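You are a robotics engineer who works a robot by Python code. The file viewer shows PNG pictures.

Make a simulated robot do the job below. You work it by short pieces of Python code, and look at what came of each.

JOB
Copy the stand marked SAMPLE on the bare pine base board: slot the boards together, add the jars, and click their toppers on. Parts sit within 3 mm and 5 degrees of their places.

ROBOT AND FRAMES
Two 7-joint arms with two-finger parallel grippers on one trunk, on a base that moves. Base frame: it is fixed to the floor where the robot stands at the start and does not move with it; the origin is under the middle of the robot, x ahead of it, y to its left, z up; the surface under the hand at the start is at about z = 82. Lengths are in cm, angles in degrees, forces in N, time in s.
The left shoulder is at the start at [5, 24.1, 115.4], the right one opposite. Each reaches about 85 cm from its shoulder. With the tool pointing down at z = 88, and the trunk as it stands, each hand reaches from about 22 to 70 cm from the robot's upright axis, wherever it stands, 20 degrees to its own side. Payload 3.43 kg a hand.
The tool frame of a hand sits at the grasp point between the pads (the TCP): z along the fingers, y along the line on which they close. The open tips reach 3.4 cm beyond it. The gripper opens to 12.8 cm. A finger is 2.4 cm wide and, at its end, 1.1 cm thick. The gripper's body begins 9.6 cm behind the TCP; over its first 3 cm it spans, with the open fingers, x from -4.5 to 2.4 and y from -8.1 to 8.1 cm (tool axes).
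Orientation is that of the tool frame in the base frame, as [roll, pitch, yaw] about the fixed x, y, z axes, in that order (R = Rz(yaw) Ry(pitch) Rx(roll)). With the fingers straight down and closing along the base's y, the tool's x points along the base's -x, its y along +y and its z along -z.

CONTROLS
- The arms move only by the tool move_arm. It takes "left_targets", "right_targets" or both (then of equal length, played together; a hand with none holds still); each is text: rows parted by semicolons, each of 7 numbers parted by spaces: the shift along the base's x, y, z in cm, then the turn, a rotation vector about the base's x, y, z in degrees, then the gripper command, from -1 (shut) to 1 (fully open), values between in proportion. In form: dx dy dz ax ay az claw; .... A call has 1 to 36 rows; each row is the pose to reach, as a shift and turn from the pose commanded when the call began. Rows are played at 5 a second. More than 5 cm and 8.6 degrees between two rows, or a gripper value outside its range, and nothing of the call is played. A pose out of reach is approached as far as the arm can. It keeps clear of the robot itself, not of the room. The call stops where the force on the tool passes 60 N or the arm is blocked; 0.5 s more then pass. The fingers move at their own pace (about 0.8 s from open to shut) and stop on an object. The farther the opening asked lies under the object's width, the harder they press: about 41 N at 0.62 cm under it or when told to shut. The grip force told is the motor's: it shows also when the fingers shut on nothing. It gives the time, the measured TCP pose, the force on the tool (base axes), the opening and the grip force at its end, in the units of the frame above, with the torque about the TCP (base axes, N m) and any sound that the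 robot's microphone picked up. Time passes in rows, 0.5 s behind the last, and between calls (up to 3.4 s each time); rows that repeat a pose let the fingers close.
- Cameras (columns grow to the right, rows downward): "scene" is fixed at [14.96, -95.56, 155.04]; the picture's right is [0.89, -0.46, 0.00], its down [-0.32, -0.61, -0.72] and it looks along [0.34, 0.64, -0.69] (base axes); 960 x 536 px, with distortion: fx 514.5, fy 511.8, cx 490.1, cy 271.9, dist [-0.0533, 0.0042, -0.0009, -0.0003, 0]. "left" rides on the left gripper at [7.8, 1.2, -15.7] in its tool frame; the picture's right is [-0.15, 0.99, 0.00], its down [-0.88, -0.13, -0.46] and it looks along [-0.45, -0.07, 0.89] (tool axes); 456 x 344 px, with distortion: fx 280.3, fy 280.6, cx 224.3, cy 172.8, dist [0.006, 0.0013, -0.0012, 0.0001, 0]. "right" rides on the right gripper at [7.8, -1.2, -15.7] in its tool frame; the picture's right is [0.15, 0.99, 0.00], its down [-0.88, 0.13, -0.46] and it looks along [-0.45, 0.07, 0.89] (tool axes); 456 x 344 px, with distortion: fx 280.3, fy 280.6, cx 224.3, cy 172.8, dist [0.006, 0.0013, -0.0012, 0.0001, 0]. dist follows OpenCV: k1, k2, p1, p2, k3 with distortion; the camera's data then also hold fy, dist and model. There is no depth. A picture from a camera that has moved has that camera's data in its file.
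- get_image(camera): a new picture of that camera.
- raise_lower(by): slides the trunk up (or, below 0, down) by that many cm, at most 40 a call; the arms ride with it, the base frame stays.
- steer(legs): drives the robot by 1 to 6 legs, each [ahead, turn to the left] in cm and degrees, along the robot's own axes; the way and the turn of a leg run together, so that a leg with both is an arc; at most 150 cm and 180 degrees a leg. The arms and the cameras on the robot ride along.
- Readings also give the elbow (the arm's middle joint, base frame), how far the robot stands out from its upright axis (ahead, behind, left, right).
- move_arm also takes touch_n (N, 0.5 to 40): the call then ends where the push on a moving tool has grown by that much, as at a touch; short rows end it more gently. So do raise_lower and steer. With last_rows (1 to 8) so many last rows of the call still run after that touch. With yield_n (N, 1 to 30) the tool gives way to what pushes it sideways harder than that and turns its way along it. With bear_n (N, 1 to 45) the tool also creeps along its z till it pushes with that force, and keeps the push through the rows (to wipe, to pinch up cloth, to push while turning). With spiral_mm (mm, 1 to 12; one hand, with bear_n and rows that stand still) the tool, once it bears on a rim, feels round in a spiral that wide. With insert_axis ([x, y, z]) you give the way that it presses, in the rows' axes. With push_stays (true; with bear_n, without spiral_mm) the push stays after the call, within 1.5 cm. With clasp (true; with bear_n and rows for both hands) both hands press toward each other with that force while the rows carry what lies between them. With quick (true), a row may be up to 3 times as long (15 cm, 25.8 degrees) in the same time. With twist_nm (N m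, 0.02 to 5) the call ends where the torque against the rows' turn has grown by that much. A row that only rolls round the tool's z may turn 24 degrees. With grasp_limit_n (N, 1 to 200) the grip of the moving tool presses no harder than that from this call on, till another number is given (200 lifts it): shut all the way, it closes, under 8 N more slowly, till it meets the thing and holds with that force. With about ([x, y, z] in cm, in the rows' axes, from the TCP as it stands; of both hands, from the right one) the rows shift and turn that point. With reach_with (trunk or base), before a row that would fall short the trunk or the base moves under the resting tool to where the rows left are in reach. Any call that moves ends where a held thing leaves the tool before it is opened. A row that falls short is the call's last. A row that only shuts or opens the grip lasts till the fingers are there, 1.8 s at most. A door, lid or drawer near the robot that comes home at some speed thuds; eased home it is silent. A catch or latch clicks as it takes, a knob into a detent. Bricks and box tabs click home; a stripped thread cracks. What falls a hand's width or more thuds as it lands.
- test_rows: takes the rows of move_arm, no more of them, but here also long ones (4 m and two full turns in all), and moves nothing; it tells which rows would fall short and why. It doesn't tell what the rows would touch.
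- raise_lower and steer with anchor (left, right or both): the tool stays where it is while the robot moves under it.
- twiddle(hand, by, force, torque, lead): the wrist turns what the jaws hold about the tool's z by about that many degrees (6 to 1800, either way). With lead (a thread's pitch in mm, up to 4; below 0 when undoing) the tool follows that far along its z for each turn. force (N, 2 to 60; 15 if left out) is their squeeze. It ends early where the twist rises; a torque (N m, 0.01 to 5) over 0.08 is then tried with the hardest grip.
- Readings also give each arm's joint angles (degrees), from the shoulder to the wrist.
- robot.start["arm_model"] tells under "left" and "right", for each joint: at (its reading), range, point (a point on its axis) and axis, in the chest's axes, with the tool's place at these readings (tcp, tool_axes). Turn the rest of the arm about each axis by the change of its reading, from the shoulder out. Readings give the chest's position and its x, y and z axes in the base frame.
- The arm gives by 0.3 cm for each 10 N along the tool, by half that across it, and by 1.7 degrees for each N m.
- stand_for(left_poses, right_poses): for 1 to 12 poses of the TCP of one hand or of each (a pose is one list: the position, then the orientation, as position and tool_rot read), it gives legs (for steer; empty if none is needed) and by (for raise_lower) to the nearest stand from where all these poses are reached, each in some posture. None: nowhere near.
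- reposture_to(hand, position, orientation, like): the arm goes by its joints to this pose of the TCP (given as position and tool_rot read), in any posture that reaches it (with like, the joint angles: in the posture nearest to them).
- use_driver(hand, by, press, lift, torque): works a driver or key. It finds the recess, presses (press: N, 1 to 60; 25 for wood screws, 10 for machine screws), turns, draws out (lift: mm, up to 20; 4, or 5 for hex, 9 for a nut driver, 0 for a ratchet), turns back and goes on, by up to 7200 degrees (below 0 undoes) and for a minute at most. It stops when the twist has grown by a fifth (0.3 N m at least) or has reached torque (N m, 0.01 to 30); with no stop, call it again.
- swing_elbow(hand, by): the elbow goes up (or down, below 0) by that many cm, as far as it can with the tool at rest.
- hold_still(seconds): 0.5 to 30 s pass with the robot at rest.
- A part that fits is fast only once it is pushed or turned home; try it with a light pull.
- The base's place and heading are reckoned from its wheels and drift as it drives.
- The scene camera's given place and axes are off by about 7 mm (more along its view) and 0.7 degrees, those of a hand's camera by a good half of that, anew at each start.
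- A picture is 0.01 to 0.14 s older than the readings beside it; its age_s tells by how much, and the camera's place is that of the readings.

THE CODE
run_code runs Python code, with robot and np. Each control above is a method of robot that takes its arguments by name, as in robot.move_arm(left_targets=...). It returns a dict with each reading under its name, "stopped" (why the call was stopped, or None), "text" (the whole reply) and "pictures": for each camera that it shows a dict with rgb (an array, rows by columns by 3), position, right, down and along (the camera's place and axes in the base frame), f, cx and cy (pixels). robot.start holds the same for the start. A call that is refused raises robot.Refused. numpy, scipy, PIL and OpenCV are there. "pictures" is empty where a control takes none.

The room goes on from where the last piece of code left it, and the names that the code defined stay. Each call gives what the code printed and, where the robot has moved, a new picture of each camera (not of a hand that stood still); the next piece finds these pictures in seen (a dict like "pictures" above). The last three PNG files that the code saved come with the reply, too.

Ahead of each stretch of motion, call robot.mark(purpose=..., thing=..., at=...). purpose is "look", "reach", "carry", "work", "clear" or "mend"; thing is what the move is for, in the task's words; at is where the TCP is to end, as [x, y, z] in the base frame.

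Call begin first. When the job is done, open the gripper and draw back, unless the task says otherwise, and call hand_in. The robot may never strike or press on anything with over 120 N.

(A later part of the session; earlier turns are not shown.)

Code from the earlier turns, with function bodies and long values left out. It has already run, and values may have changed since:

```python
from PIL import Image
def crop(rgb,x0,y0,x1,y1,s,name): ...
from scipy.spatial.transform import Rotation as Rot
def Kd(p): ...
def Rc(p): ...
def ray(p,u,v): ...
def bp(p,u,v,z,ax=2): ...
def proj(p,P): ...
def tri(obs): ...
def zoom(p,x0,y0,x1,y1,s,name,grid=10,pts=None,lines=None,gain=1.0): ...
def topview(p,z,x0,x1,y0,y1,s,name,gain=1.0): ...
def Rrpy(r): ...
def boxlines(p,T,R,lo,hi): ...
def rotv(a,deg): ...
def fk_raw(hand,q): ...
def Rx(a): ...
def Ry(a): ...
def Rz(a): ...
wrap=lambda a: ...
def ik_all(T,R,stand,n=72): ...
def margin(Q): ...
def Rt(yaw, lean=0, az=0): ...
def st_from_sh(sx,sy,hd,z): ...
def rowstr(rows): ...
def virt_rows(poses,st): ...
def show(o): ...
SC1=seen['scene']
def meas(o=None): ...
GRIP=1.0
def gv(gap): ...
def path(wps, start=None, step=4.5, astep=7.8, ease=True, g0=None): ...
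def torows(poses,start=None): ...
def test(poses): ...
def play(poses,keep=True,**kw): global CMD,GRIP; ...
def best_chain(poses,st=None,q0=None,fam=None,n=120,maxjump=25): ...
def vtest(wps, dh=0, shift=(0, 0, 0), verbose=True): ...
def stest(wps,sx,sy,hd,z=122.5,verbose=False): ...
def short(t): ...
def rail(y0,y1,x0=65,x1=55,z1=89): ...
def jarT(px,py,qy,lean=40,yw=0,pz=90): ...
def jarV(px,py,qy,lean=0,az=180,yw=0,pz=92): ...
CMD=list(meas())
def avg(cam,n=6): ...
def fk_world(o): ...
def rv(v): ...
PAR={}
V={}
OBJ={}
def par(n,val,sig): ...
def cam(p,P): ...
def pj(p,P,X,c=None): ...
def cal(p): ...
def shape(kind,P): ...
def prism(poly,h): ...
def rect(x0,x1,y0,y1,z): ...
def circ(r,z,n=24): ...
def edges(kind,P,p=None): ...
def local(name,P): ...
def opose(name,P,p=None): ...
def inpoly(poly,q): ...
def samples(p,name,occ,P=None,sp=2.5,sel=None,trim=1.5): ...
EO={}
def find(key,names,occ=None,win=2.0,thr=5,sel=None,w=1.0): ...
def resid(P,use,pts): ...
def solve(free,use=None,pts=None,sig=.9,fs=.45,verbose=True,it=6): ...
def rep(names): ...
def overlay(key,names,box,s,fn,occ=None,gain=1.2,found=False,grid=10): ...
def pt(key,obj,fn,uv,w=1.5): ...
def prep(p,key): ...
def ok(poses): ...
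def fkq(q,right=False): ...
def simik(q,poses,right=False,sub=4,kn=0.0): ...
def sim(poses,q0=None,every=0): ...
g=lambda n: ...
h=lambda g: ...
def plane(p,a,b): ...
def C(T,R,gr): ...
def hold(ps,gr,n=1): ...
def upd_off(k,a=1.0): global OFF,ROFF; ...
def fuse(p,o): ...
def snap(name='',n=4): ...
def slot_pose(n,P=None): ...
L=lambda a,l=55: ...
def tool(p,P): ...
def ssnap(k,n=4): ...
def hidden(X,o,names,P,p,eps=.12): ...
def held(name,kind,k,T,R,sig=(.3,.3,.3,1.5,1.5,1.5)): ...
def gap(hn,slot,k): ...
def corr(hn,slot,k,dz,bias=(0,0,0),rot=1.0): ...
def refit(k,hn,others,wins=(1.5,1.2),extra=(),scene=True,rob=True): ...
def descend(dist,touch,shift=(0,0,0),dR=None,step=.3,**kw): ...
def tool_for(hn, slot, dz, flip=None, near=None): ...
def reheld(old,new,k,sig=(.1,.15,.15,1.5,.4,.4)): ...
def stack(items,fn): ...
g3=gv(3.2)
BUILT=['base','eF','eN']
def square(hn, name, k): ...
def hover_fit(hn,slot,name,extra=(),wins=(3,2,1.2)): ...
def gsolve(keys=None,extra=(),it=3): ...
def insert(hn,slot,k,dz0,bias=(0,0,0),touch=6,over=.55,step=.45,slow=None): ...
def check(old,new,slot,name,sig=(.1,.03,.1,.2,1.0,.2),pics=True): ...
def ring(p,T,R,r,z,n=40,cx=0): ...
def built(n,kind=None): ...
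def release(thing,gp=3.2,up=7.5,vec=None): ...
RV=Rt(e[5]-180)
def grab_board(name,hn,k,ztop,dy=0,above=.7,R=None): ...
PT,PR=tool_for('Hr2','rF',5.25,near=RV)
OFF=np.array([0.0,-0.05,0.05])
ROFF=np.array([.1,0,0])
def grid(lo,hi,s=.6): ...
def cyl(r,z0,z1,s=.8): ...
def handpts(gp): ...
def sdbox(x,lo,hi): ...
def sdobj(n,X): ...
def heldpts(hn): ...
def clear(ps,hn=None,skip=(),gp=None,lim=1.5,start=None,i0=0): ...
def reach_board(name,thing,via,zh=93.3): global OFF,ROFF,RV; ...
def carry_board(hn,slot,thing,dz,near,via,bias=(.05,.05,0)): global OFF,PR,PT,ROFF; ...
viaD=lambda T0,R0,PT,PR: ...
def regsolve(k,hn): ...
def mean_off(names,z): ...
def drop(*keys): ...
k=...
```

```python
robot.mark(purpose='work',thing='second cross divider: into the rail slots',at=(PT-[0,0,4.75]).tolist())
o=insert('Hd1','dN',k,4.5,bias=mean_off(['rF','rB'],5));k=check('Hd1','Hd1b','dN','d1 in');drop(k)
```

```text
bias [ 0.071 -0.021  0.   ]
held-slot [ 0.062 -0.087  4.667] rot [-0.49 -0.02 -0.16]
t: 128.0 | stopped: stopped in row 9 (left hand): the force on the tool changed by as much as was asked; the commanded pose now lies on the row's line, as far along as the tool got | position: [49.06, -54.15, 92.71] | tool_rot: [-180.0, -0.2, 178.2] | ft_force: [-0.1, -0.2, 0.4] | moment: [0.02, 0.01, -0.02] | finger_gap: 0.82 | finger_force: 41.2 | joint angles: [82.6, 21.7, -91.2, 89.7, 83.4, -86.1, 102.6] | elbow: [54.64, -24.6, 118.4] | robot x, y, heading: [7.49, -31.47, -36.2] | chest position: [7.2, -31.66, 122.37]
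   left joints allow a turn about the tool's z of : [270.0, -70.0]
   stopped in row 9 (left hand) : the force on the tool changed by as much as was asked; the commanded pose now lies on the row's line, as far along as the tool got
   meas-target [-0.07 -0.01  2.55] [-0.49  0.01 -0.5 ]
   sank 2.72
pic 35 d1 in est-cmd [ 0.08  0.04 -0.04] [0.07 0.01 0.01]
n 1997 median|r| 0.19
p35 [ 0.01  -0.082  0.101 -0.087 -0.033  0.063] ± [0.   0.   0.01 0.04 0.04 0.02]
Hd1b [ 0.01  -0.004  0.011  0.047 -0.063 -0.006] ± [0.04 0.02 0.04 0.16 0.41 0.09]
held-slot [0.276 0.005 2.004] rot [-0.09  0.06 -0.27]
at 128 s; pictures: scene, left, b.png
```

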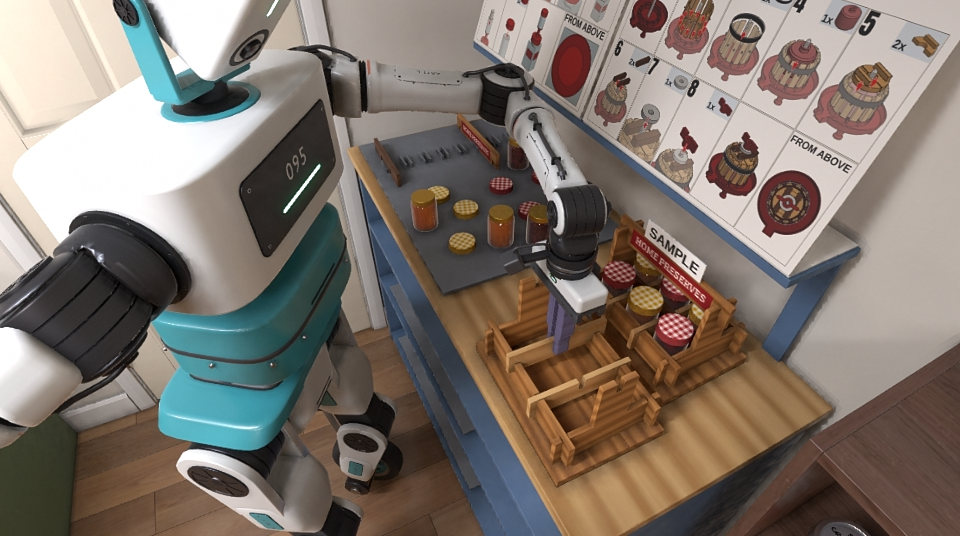

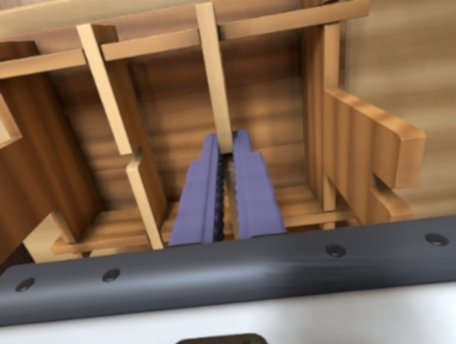

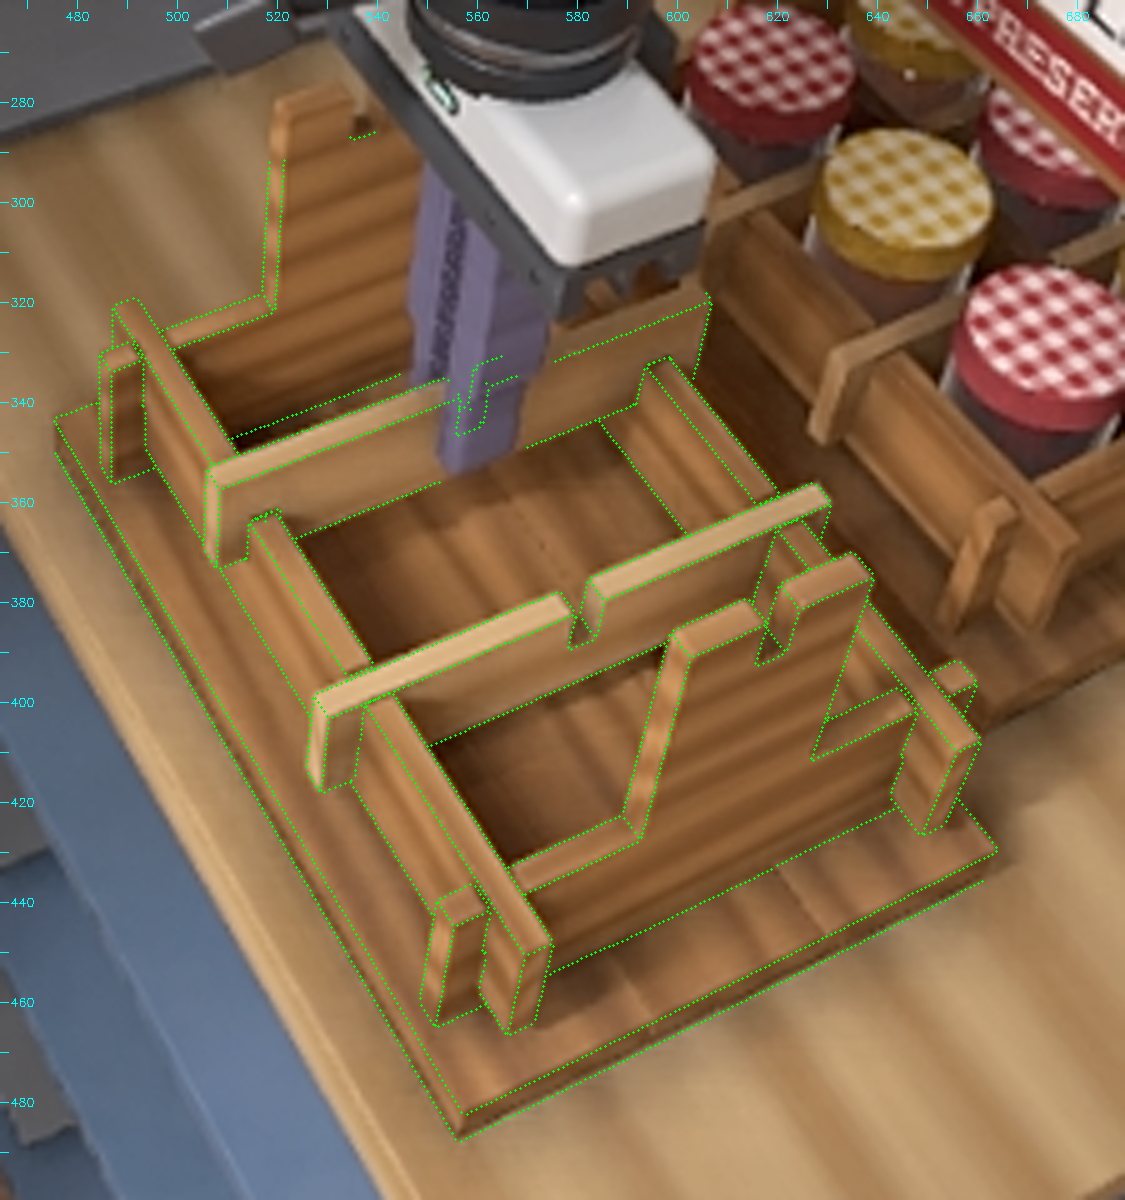

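```python
o=insert('Hd1b','dN',k,2.12,bias=mean_off(['rF','rB'],4),step=.35);k=check('Hd1b','Hd1c','dN','d1 in 2');drop(k)
```

```text
bias [ 0.073 -0.021  0.   ]
held-slot [0.276 0.005 2.004] rot [-0.09  0.06 -0.27]
t: 130.4 | stopped: stopped in row 9 (left hand): the force on the tool changed by as much as was asked; the commanded pose now lies on the row's line, as far along as the tool got | position: [48.86, -54.06, 90.6] | tool_rot: [179.6, -0.1, 178.7] | ft_force: [0.5, -0.1, 0.6] | moment: [0.0, 0.07, 0.0] | finger_gap: 0.82 | finger_force: 40.8 | joint angles: [80.6, 21.0, -92.0, 88.7, 81.5, -84.9, 103.1] | elbow: [54.56, -25.07, 117.31] | robot x, y, heading: [7.49, -31.47, -36.2] | chest position: [7.19, -31.65, 122.36]
   left joints allow a turn about the tool's z of : [270.0, -70.0]
   stopped in row 9 (left hand) : the force on the tool changed by as much as was asked; the commanded pose now lies on the row's line, as far along as the tool got
   meas-target [0.01 0.13 0.44] [ 0.31 -0.05  0.23]
   sank 2.11
pic 36 d1 in 2 est-cmd [ 0.06 -0.04  0.04] [ 0.08 -0.02  0.02]
n 1631 median|r| 0.174
p36 [ 0.037 -0.037  0.009 -0.035 -0.023  0.022] ± [0.   0.   0.01 0.04 0.04 0.02]
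Hd1c [-0.018 -0.003  0.049  0.025 -0.003  0.036] ± [0.04 0.02 0.04 0.16 0.44 0.1 ]
held-slot [ 0.118  0.12  -0.071] rot [ 0.34 -0.06  0.25]
at 130 s; pictures: scene, left, b.png
```

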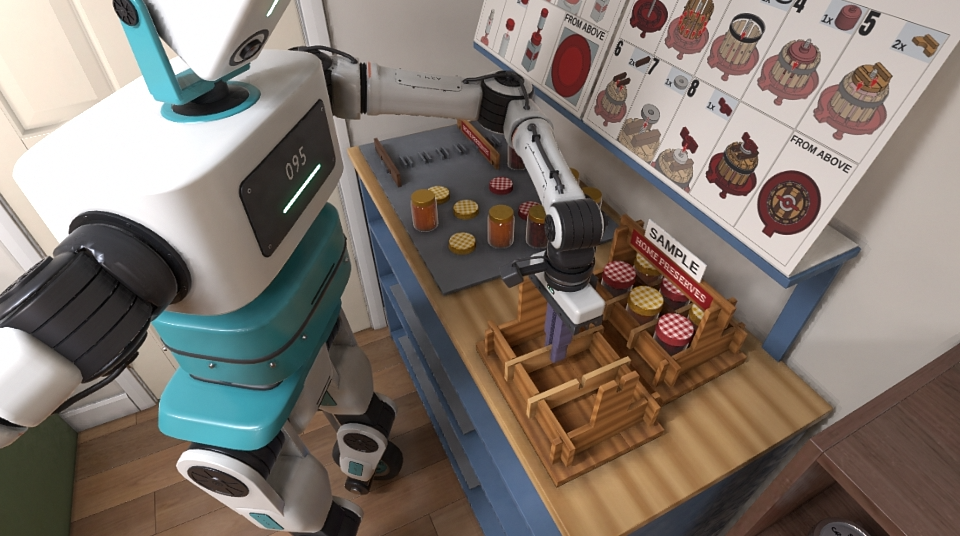

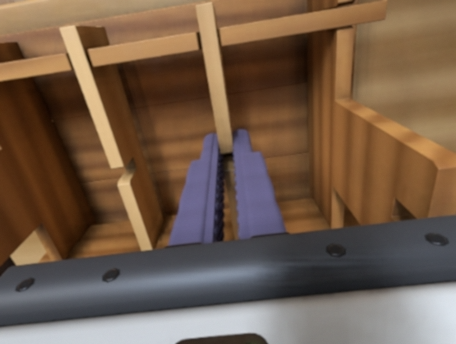

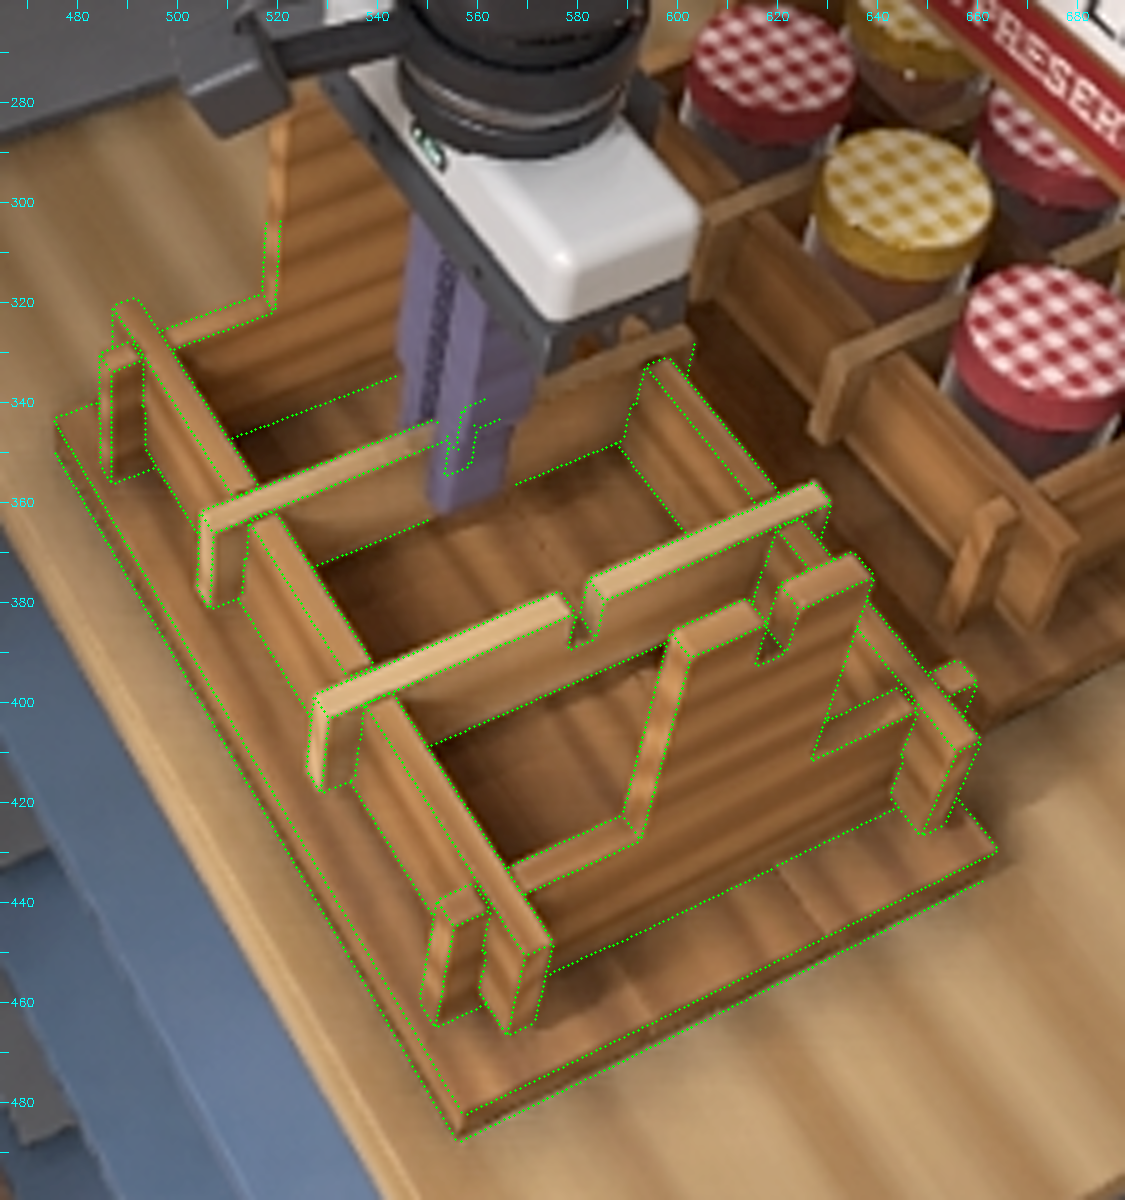

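```python
release('second cross divider');built('dN')
k=reach_board('Lk','dark divider',[([49.5,-51,103.5],Rt(-3),g3),([54,-37,104],Rt(-25),g3),([57,-15,99],Rt(-58),g3),([51,10,96],Rt(-88),g3)],zh=92.8)
if k:
    k=grab_board('Lk','Hk',k,PAR['k1'][0],above=1.15)
    PT,PR=tool_for('Hk','k',5.2,near=RV);T0,R0=CMD;OFF=np.array([-.1,0,0]);ROFF=np.zeros(3);SIDE=Rz(PAR['base'][5])@np.array([5.0,0,0])
    ps=path([(T0+[0,0,2.0],R0,-1)],step=1.2,ease=False)
    ps+=path([(T0+[2,0,7],R0,-1),([53,9,98.5],R0,-1),([57.5,-15,99],R0,-1),([56.5,-42,98.5],PR,-1),C(PT+SIDE+[.8,3,.7],PR,-1),C(PT+SIDE,PR,-1)],start=ps[-1][:2]);sim(ps);r=clear(ps,'Hk',i0=2)
    if abs(last['left_finger_gap']-.8)<.15 and min([v[0] for v in r.values()]+[9])>.5 and ok(ps):
        robot.mark(purpose='carry',thing='dark divider',at=(PT-[0,0,5.2]).tolist())
        o=play(ps);k=hover_fit('Hk','k','dark beside')
```

```text
t: 131.9 | stopped: None | position: [48.83, -54.2, 98.24] | tool_rot: [179.7, -0.1, 178.7] | ft_force: [0.4, -0.2, -0.2] | moment: [0.01, 0.01, -0.03] | finger_gap: 3.24 | finger_force: 0.0 | joint angles: [86.8, 21.5, -86.6, 90.9, 87.2, -92.6, 104.1] | elbow: [54.88, -25.05, 120.6] | robot x, y, heading: [7.49, -31.47, -36.2] | chest position: [7.21, -31.66, 122.37]
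   left joints allow a turn about the tool's z of : [270.0, -70.0]
   meas-target [-0.03 -0.14  0.14] [-0.1  0.   0. ]
SIM n 20 err 0.0 margins [77.  0. 46. 18. 68. 18. 68.] end [  87.  147. -101.  104.   89.  -77.  -99.] elbow xmax 57.0 zmin 122.0 maxstep 14.0
CLEAR 20 {('fing', 'eN'): (1.48, 2)}
TEST 20 every row is in reach
t: 136.4 | stopped: None | position: [45.08, 19.83, 92.79] | tool_rot: [-179.9, 0.2, 88.5] | ft_force: [-0.1, 0.3, -0.1] | moment: [0.01, 0.02, 0.0] | finger_gap: 3.24 | finger_force: 0.1 | joint angles: [87.2, 146.5, -101.9, 103.9, 89.3, -76.6, -98.2] | elbow: [16.47, 14.52, 123.33] | robot x, y, heading: [7.49, -31.47, -36.2] | chest position: [7.09, -31.74, 122.65]
   left joints allow a turn about the tool's z of : [70.0, -270.0]
   meas-target [-0.03 -0.23  0.09] [-0.2   0.11  0.05]
pic 37 Lk pre est-cmd [-0.04 -0.25  0.1 ] [-0.2   0.13  0.04]
n 1189 median|r| 0.148
p37 [-0.029 -0.002  0.006 -0.002 -0.016 -0.005] ± [0.01 0.04 0.05 0.06 0.06 0.05]
AeF [ 0.046  0.028  0.008 -0.196  0.01  -0.075] ± [0.03 0.02 0.02 0.14 0.05 0.18]
AeN [ 0.063  0.007  0.007 -0.226  0.011  0.167] ± [0.03 0.03 0.02 0.24 0.05 0.27]
ArB [ 0.022 -0.055  0.036  0.116 -0.061 -0.169] ± [0.06 0.06 0.08 0.47 0.24 0.16]
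ArF [ 0.023 -0.08   0.03  -0.238  0.06  -0.029] ± [0.06 0.04 0.09 0.37 0.26 0.13]
AdF [ 0.071 -0.02   0.015  0.009  0.002  0.126] ± [0.05 0.05 0.08 0.42 0.26 0.18]
AdN [ 0.074  0.019  0.036 -0.119 -0.006  0.14 ] ± [0.05 0.06 0.08 0.43 0.26 0.2 ]
TEST 4 every row is in reach
t: 138.1 | stopped: None | position: [45.13, 20.18, 87.76] | tool_rot: [-179.8, -0.4, 88.5] | ft_force: [-2.1, 0.1, -0.5] | moment: [0.01, 0.08, -0.03] | finger_gap: 0.78 | finger_force: 41.5 | joint angles: [83.6, 142.3, -111.7, 100.9, 89.9, -64.1, -97.7] | elbow: [18.73, 15.06, 124.25] | robot x, y, heading: [7.48, -31.47, -36.2] | chest position: [7.16, -31.68, 122.66]
   left joints allow a turn about the tool's z of : [70.0, -270.0]
   meas-target [ 0.05 -0.12  0.04] [0.24 0.28 0.08]
pic 38 Lk gripped est-cmd [ 0.02 -0.09  0.03] [0.23 0.3  0.09]
Hk [ 0.005  0.    -0.026  0.292  0.016  0.027] ± [0.1  0.02 0.09 0.15 0.3  0.1 ]
p38 [0. 0. 0. 0. 0. 0.] ± 0
SIM n 23 err 0.0 margins [88.  3. 37. 19. 65. 15. 73.] end [ 81.  15. -80.  73.  79. -95.   2.] elbow xmax 56.0 zmin 117.0 maxstep 9.0
CLEAR 23 {('held', 'dF'): (1.09, 22), ('held', 'dN'): (1.07, 22), ('held', 'eN'): (1.4, 22), ('held', 'eF'): (1.37, 22)}
TEST 23 every row is in reach
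t: 143.2 | stopped: None | position: [53.89, -58.05, 96.46] | tool_rot: [179.8, 0.1, 88.7] | ft_force: [-0.3, 0.5, -1.1] | moment: [-0.02, -0.03, 0.02] | finger_gap: 0.78 | finger_force: 40.9 | joint angles: [77.8, 14.2, -74.8, 73.0, 74.8, -98.0, 0.8] | elbow: [53.18, -28.2, 116.42] | robot x, y, heading: [7.49, -31.47, -36.2] | chest position: [7.1, -31.65, 122.28]
   left joints allow a turn about the tool's z of : [170.0, -180.0]
   meas-target [ 0.11 -0.18  0.32] [-0.48  0.11  0.16]
pic 39 dark beside est-cmd [ 0.04 -0.12  0.28] [-0.35  0.06  0.04]
n 2007 median|r| 0.171
p39 [-0.028 -0.137  0.089  0.015 -0.069  0.041] ± [0.01 0.01 0.02 0.05 0.05 0.03]
Hk [ 0.017  0.01   0.028  0.361  0.013 -0.045] ± [0.05 0.01 0.05 0.14 0.26 0.08]
held-slot [ 5.103 -0.412  5.624] rot [-0.33  0.06  0.01]
at 143 s; pictures: scene, left, a.png, b.png
```

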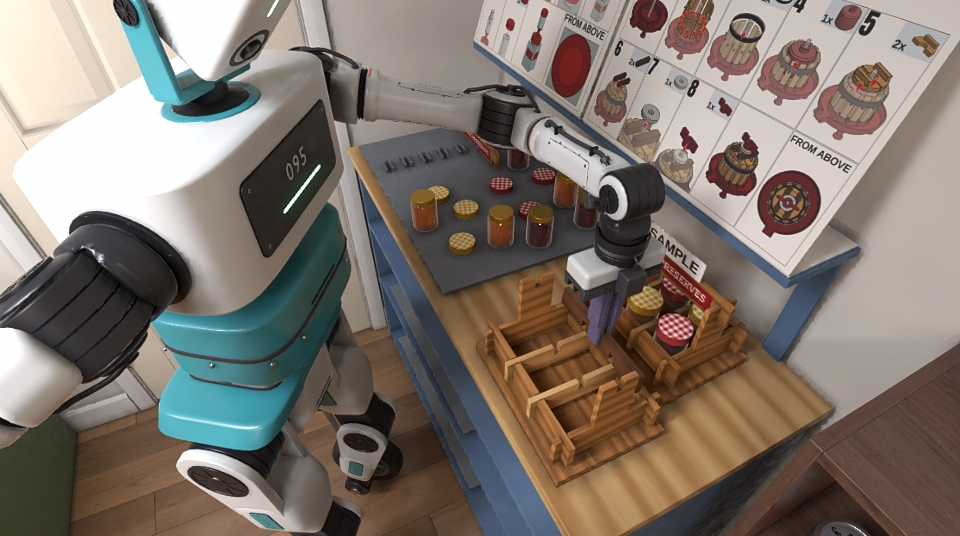

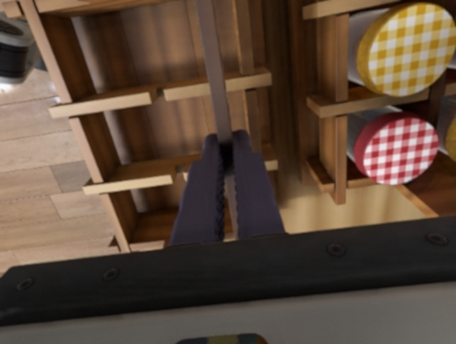

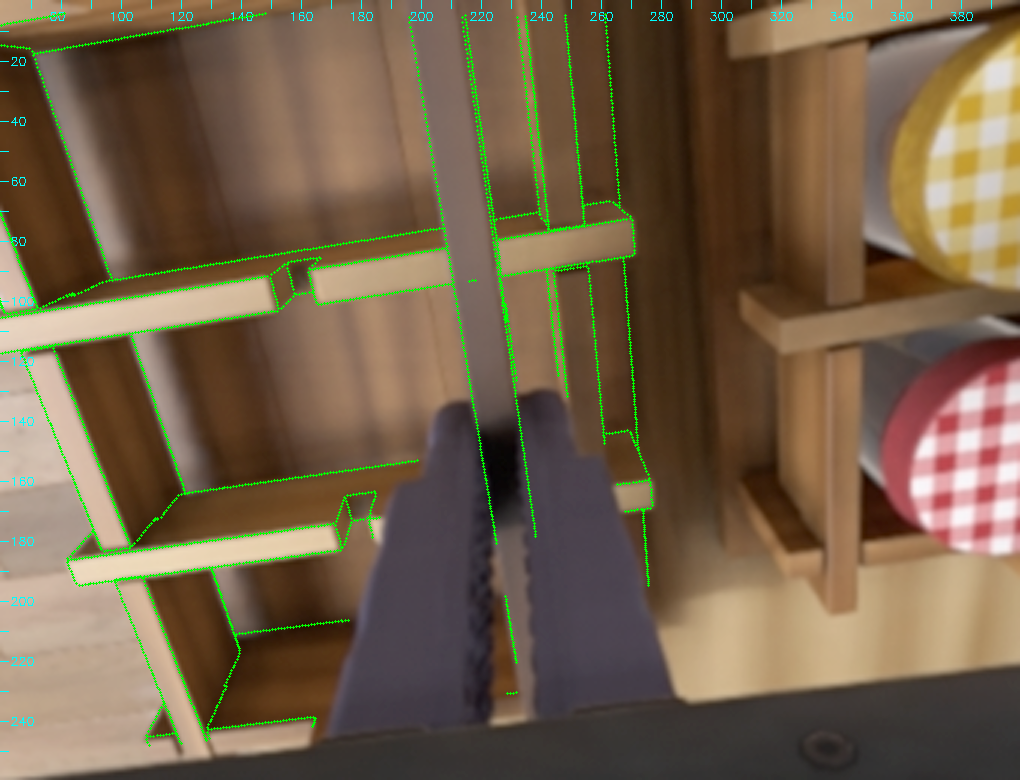

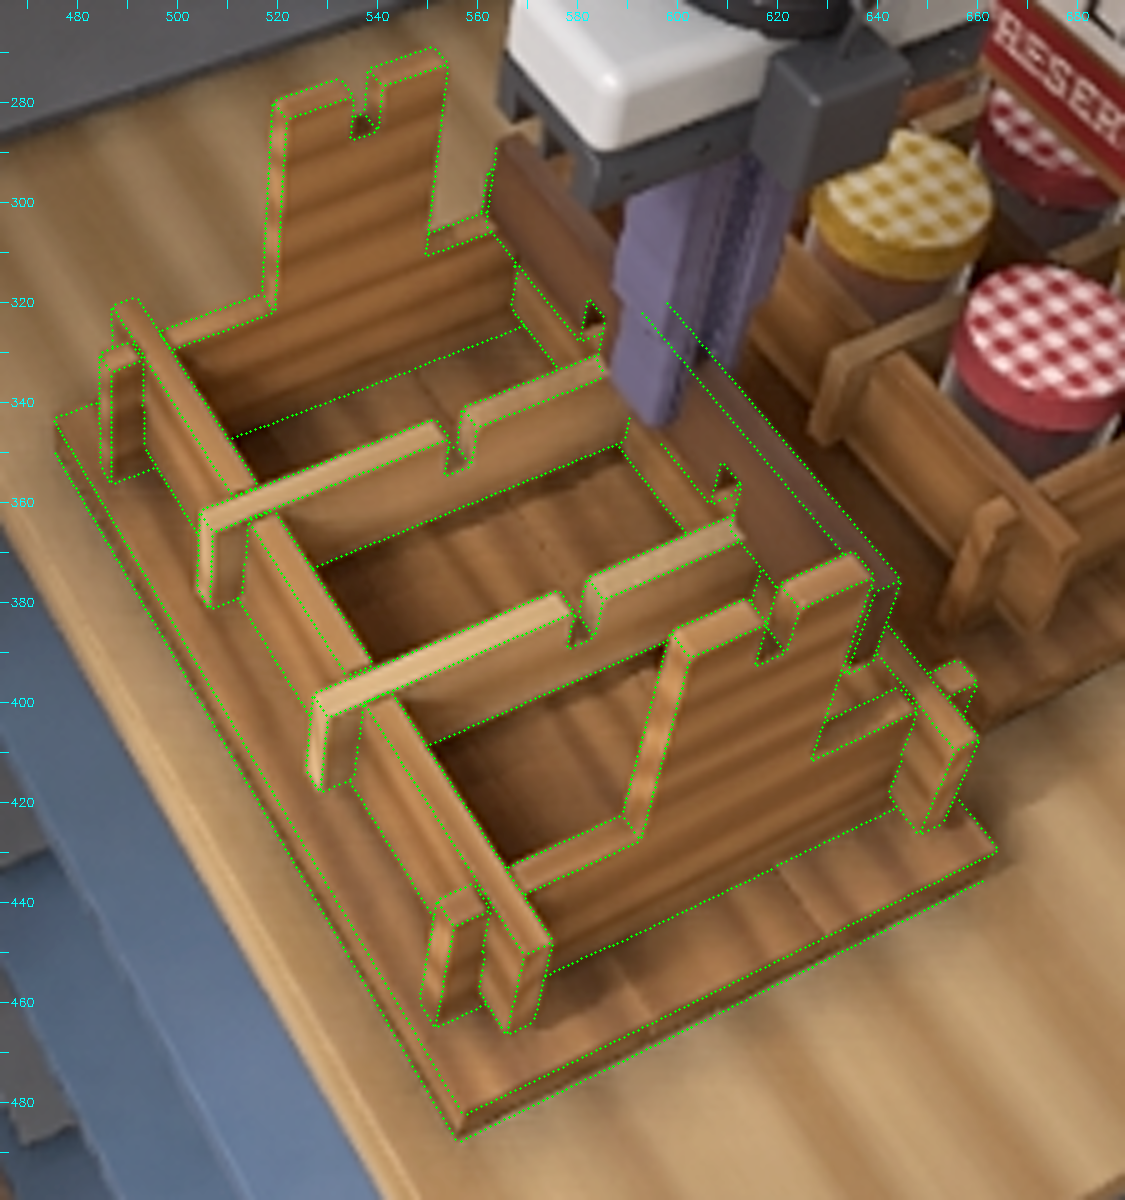

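```python
bias=mean_off(['dF','dN'],5);Tc,Rc_,_=corr('Hk','k',k,4.55,bias=bias)
ps=[(Tc+SIDE*.85+[0,0,1.0],Rc_,-1),(Tc+SIDE*.5+[0,0,1.0],Rc_,-1),(Tc+SIDE*.12+[0,0,.95],Rc_,-1),(Tc+[0,0,.6],Rc_,-1),(Tc,Rc_,-1)]
o=play(ps);k=hover_fit('Hk','k','dark hover')
```

```text
bias [0.073 0.003 0.   ]
held-slot [ 5.103 -0.412  5.624] rot [-0.33  0.06  0.01]
t: 144.5 | stopped: None | position: [48.83, -57.7, 95.33] | tool_rot: [179.9, -0.7, 88.5] | ft_force: [-0.2, 0.1, -1.1] | moment: [-0.03, 0.0, 0.02] | finger_gap: 0.78 | finger_force: 40.9 | joint angles: [75.1, 13.8, -75.3, 81.8, 73.9, -99.1, 9.8] | elbow: [52.59, -28.08, 114.87] | robot x, y, heading: [7.49, -31.47, -36.2] | chest position: [7.1, -31.66, 122.28]
   left joints allow a turn about the tool's z of : [180.0, -170.0]
   meas-target [ 0.09 -0.2   0.26] [-0.01  0.24 -0.04]
pic 40 dark hover est-cmd [ 0.06 -0.09  0.2 ] [-0.07  0.23  0.07]
n 2092 median|r| 0.167
p40 [-0.045 -0.077  0.073 -0.002 -0.009  0.009] ± [0.01 0.01 0.01 0.05 0.05 0.03]
Hk [ 0.003  0.021  0.052  0.399 -0.042 -0.1  ] ± [0.05 0.01 0.04 0.12 0.26 0.07]
held-slot [0.029 0.116 4.482] rot [ 0.32  0.27 -0.06]
at 145 s; pictures: scene, left, a.png, b.png
```

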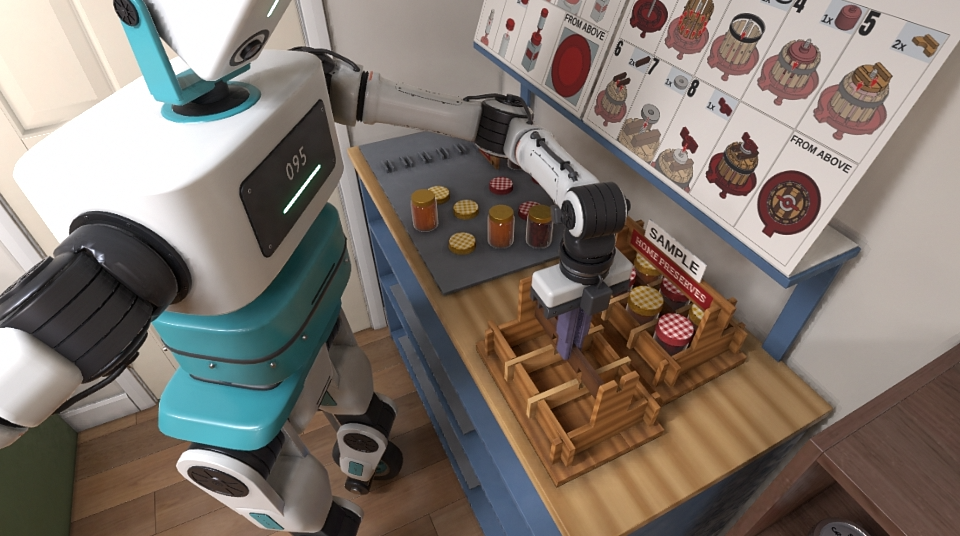

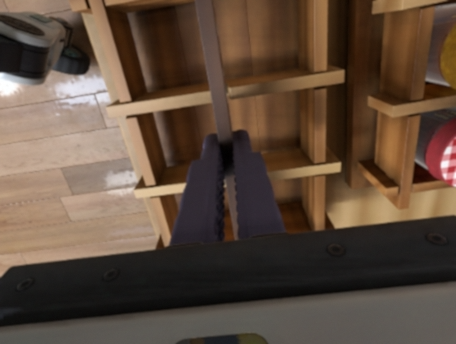

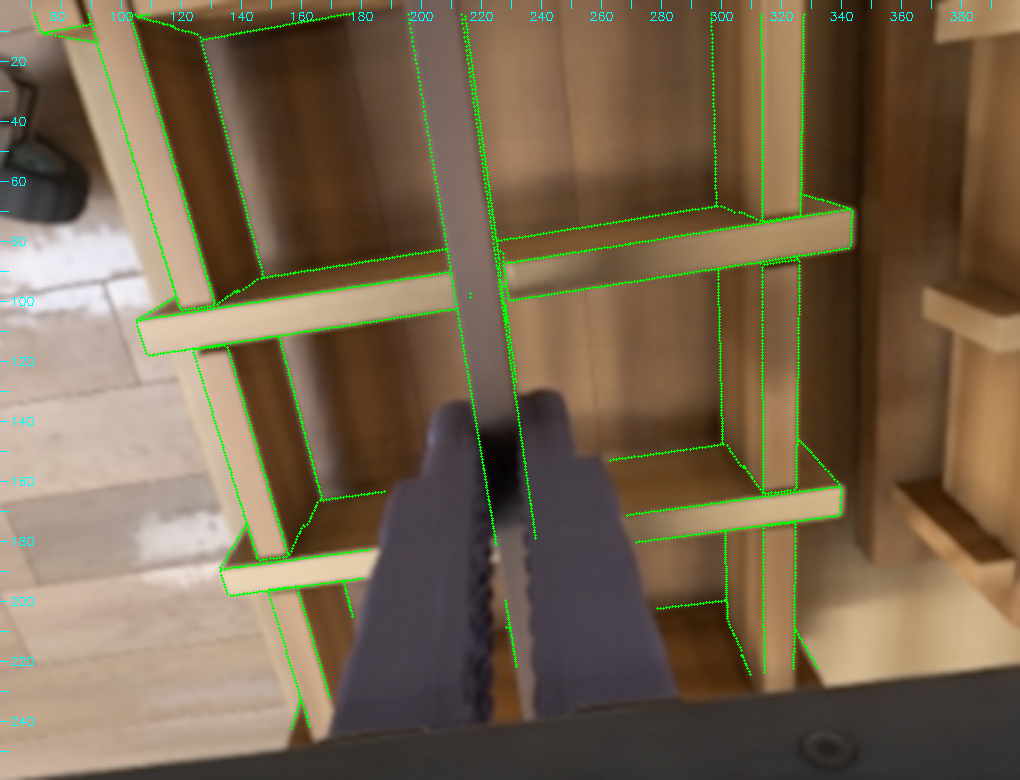

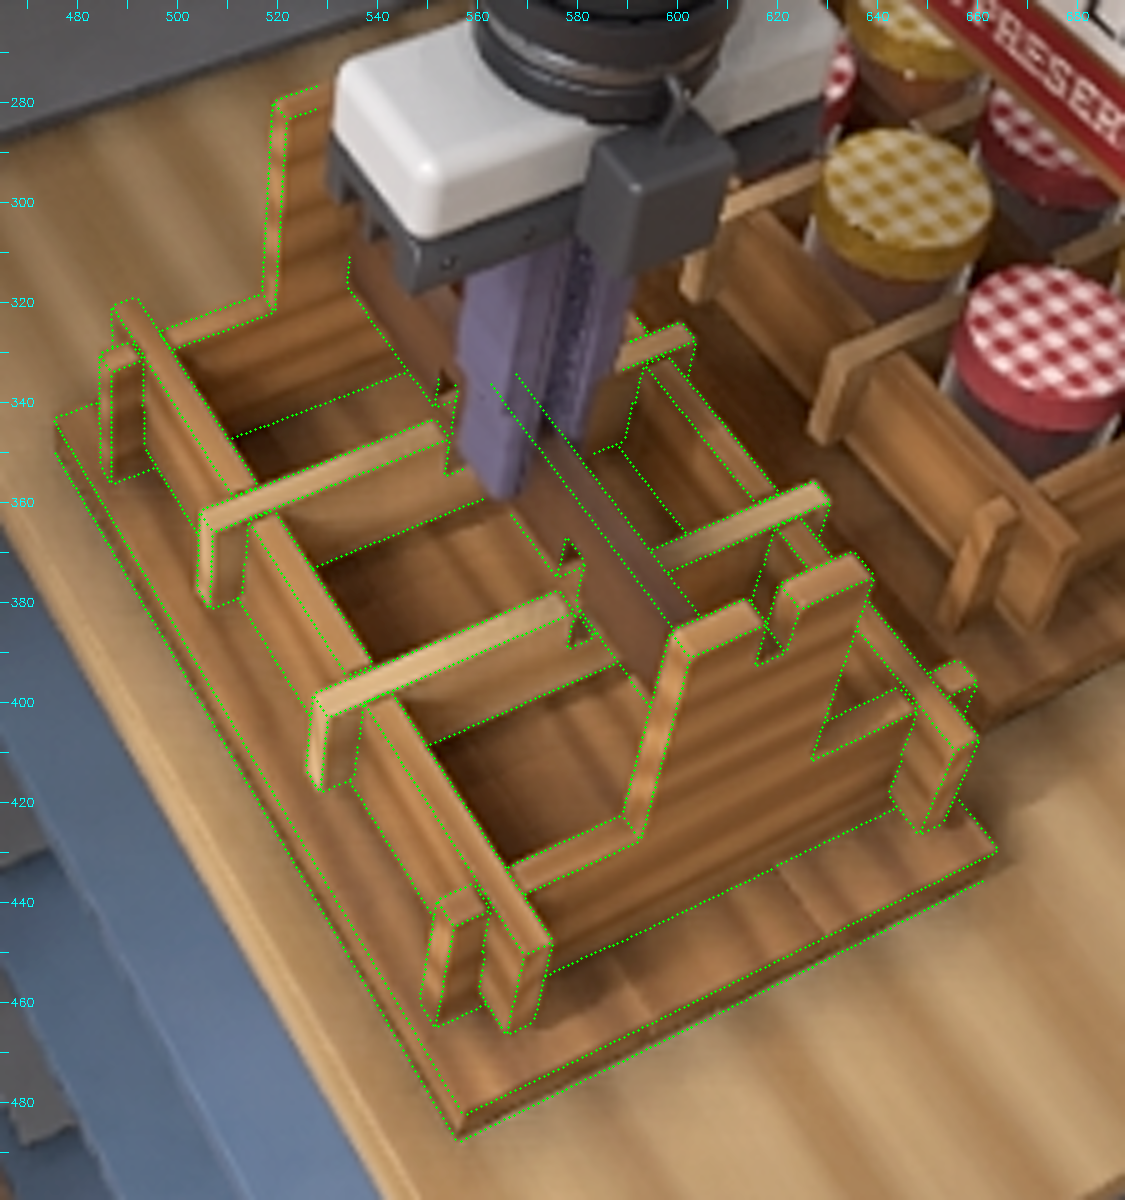

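```python
def insert(hn,slot,k,dz0,bias=(0,0,0),touch=6,over=.55,step=.45,zref=3.,rot=(0,0,1)):
    T,R,Ts,Rs=gap(hn,slot,k);Tt,Rt_=tool(V[k],PAR);dR=rv(np.array(rot)*Rot.from_matrix(Rs@R.T).as_rotvec(degrees=True))
    ref=T+R[:,2]*zref;Tc=CMD[0]+(Ts+[0,0,zref+dz0]+np.array(bias)+dR@(Tt-ref)-Tt);Rc_=dR@CMD[1];z0=last['left_position'][2]
    n=int(np.ceil((dz0+over)/step));ps=[(Tc,Rc_,GRIP)]+[(Tc-[0,0,(dz0+over)*(i+1)/n],Rc_,GRIP) for i in range(n)]
    o=play(ps,touch_n=touch);print('   sank',round(z0-o['left_position'][2],2));return o
robot.mark(purpose='work',thing='dark divider: into the cross dividers',at=(PT-[0,0,5.2]).tolist())
o=insert('Hk','k',k,4.2,bias=bias,rot=(0,0,0));k=check('Hk','Hkb','k','dark in');drop(k)
```

```text
held-slot [0.029 0.116 4.482] rot [ 0.32  0.27 -0.06]
t: 147.5 | stopped: stopped in row 12 (left hand): the force on the tool changed by as much as was asked; the commanded pose now lies on the row's line, as far along as the tool got | position: [48.89, -57.82, 90.85] | tool_rot: [179.9, -0.6, 88.5] | ft_force: [0.5, 0.8, 0.8] | moment: [-0.03, 0.03, -0.02] | finger_gap: 0.78 | finger_force: 41.3 | joint angles: [71.1, 13.2, -77.4, 79.5, 70.4, -94.8, 8.2] | elbow: [52.02, -28.1, 112.68] | robot x, y, heading: [7.49, -31.47, -36.2] | chest position: [7.07, -31.64, 122.27]
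   left joints allow a turn about the tool's z of : [180.0, -180.0]
   stopped in row 12 (left hand) : the force on the tool changed by as much as was asked; the commanded pose now lies on the row's line, as far along as the tool got
   meas-target [ 0.12 -0.23  0.82] [-0.11  0.25 -0.04]
   sank 4.48
pic 41 dark in est-cmd [-0.05  0.06 -0.05] [-0.06  0.    0.06]
n 1790 median|r| 0.228
p41 [ 0.016  0.008  0.1   -0.095 -0.02   0.061] ± [0.01 0.   0.01 0.05 0.05 0.03]
Hkb [-0.017  0.012  0.037 -0.279 -0.266  0.081] ± [0.09 0.02 0.06 0.14 0.73 0.1 ]
held-slot [ 0.118 -0.018  0.076] rot [ 0.38 -0.01  0.03]
at 148 s; pictures: scene, left, b.png
```

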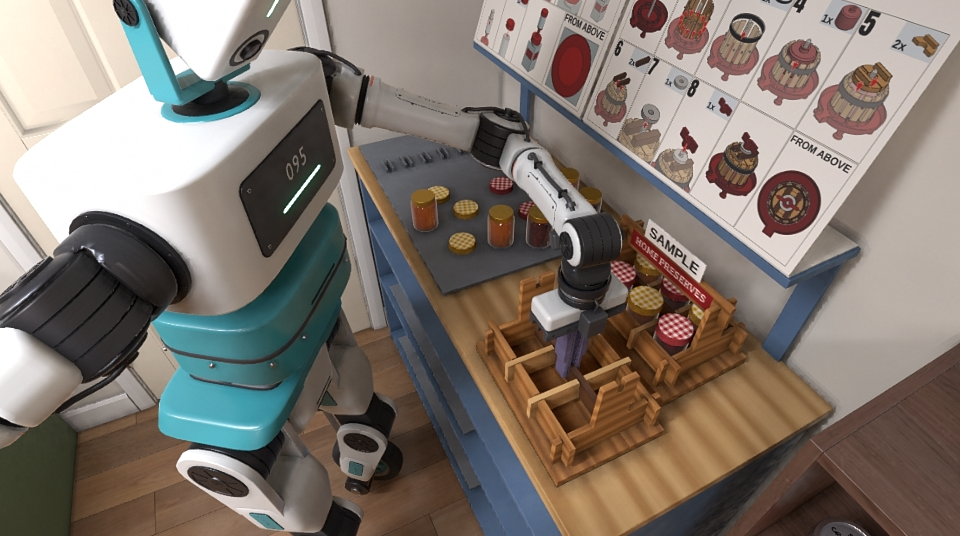

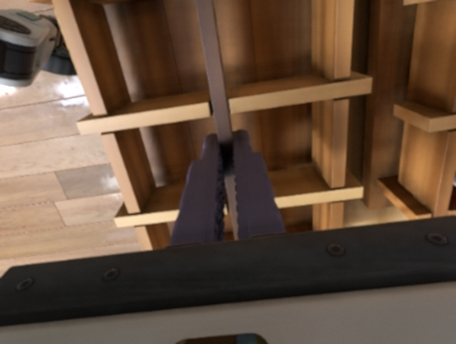

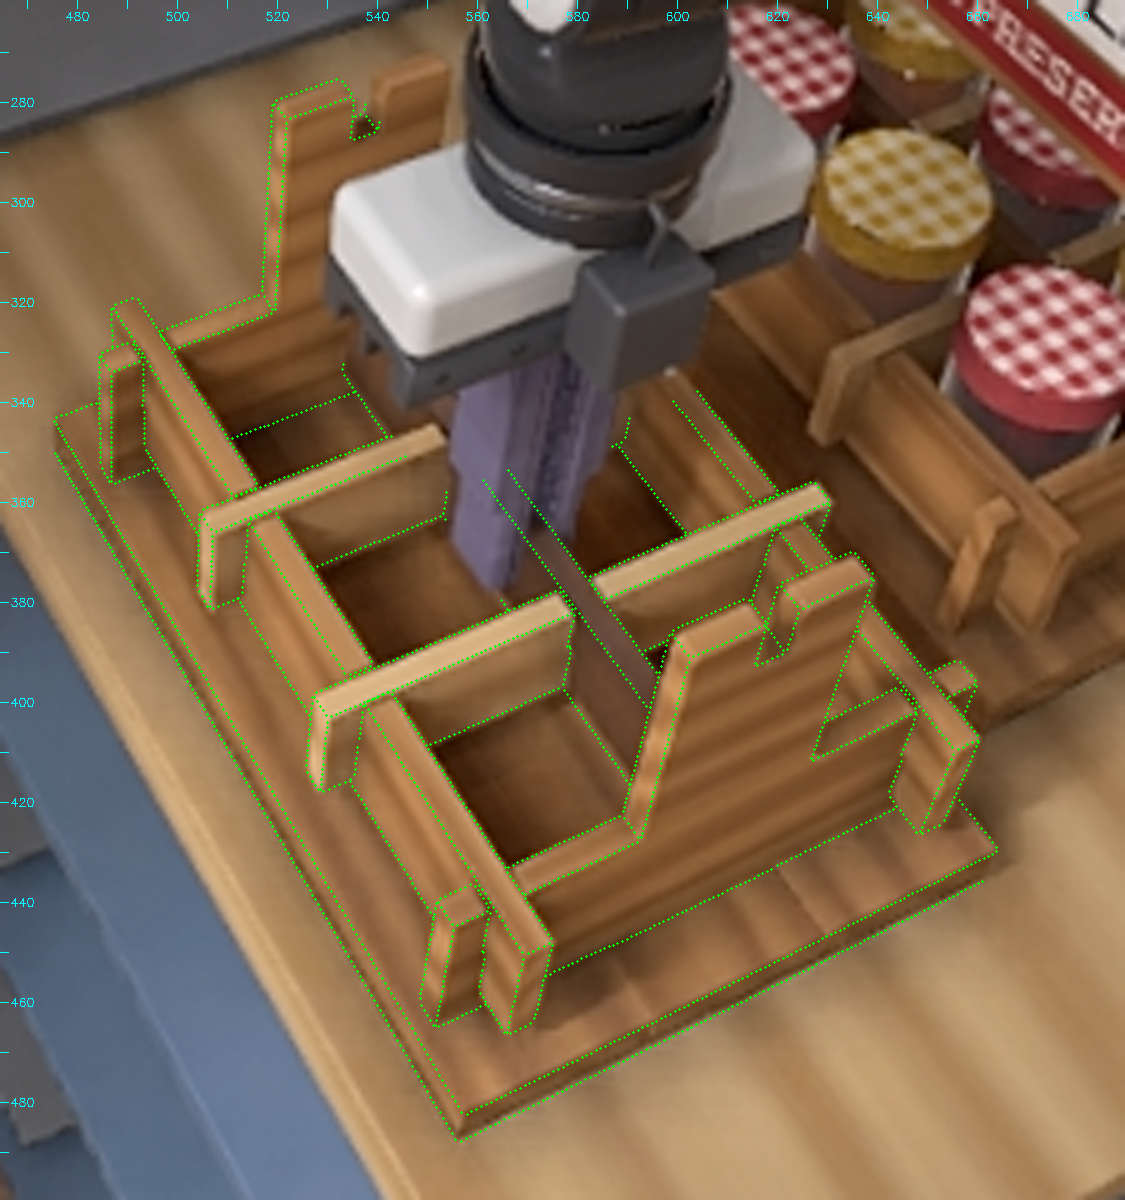

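```python
gsolve(it=3)
c1=cal(SC1);c3=cal(V['3']);n3,d3=plane(c3,(150,241),(322,221.3))
for uv in [(785.5,288),(600,143),(473.5,47.5)]:
    r=ray(c1,*uv);o_=c1['position'];print(uv,(o_+r*(d3-n3@o_)/(n3@r)).round(2))
A=tri([(cal(V['24']),162,108),(cal(V['28']),274.5,90)]);print('holder corner',A)
rep(['Ls','s0','s1','ps','he'])
ims=[topview(cal(V[k]),84.1,56,65,15,24,60,None,gain=1.5) for k in('24','28')]
Image.fromarray(np.hstack(ims)).save('a.png')
zoom(V['24'],150,95,200,165,12,'b.png',gain=1.4,grid=5);zoom(V['28'],260,75,365,150,10,'c.png',gain=1.4,grid=5)
```

```text
global 368 params 31345 points, median 0.156
(785.5, 288) [ 72.64 -71.03 106.88]
(600, 143) [ 73.02 -28.53 107.11]
(473.5, 47.5) [ 73.23  26.09 107.45]
holder corner (array([59.602, 22.062, 84.086]), [array([0.2, 0.7]), array([-0.1, -0.8])])
Ls [70.402 19.409 71.724 -0.01   0.028 88.455] ± [0.05 0.05 0.06 0.05 0.17 0.06]
he [-0.221 -0.306 -0.216 -0.058  0.324  0.091] ± [0.03 0.01 0.03 0.03 0.04 0.03]
s0=11.601±0.02 s1=15.857±0.03 ps=12.971±0.03
at 148 s; pictures: a.png, b.png, c.png
```

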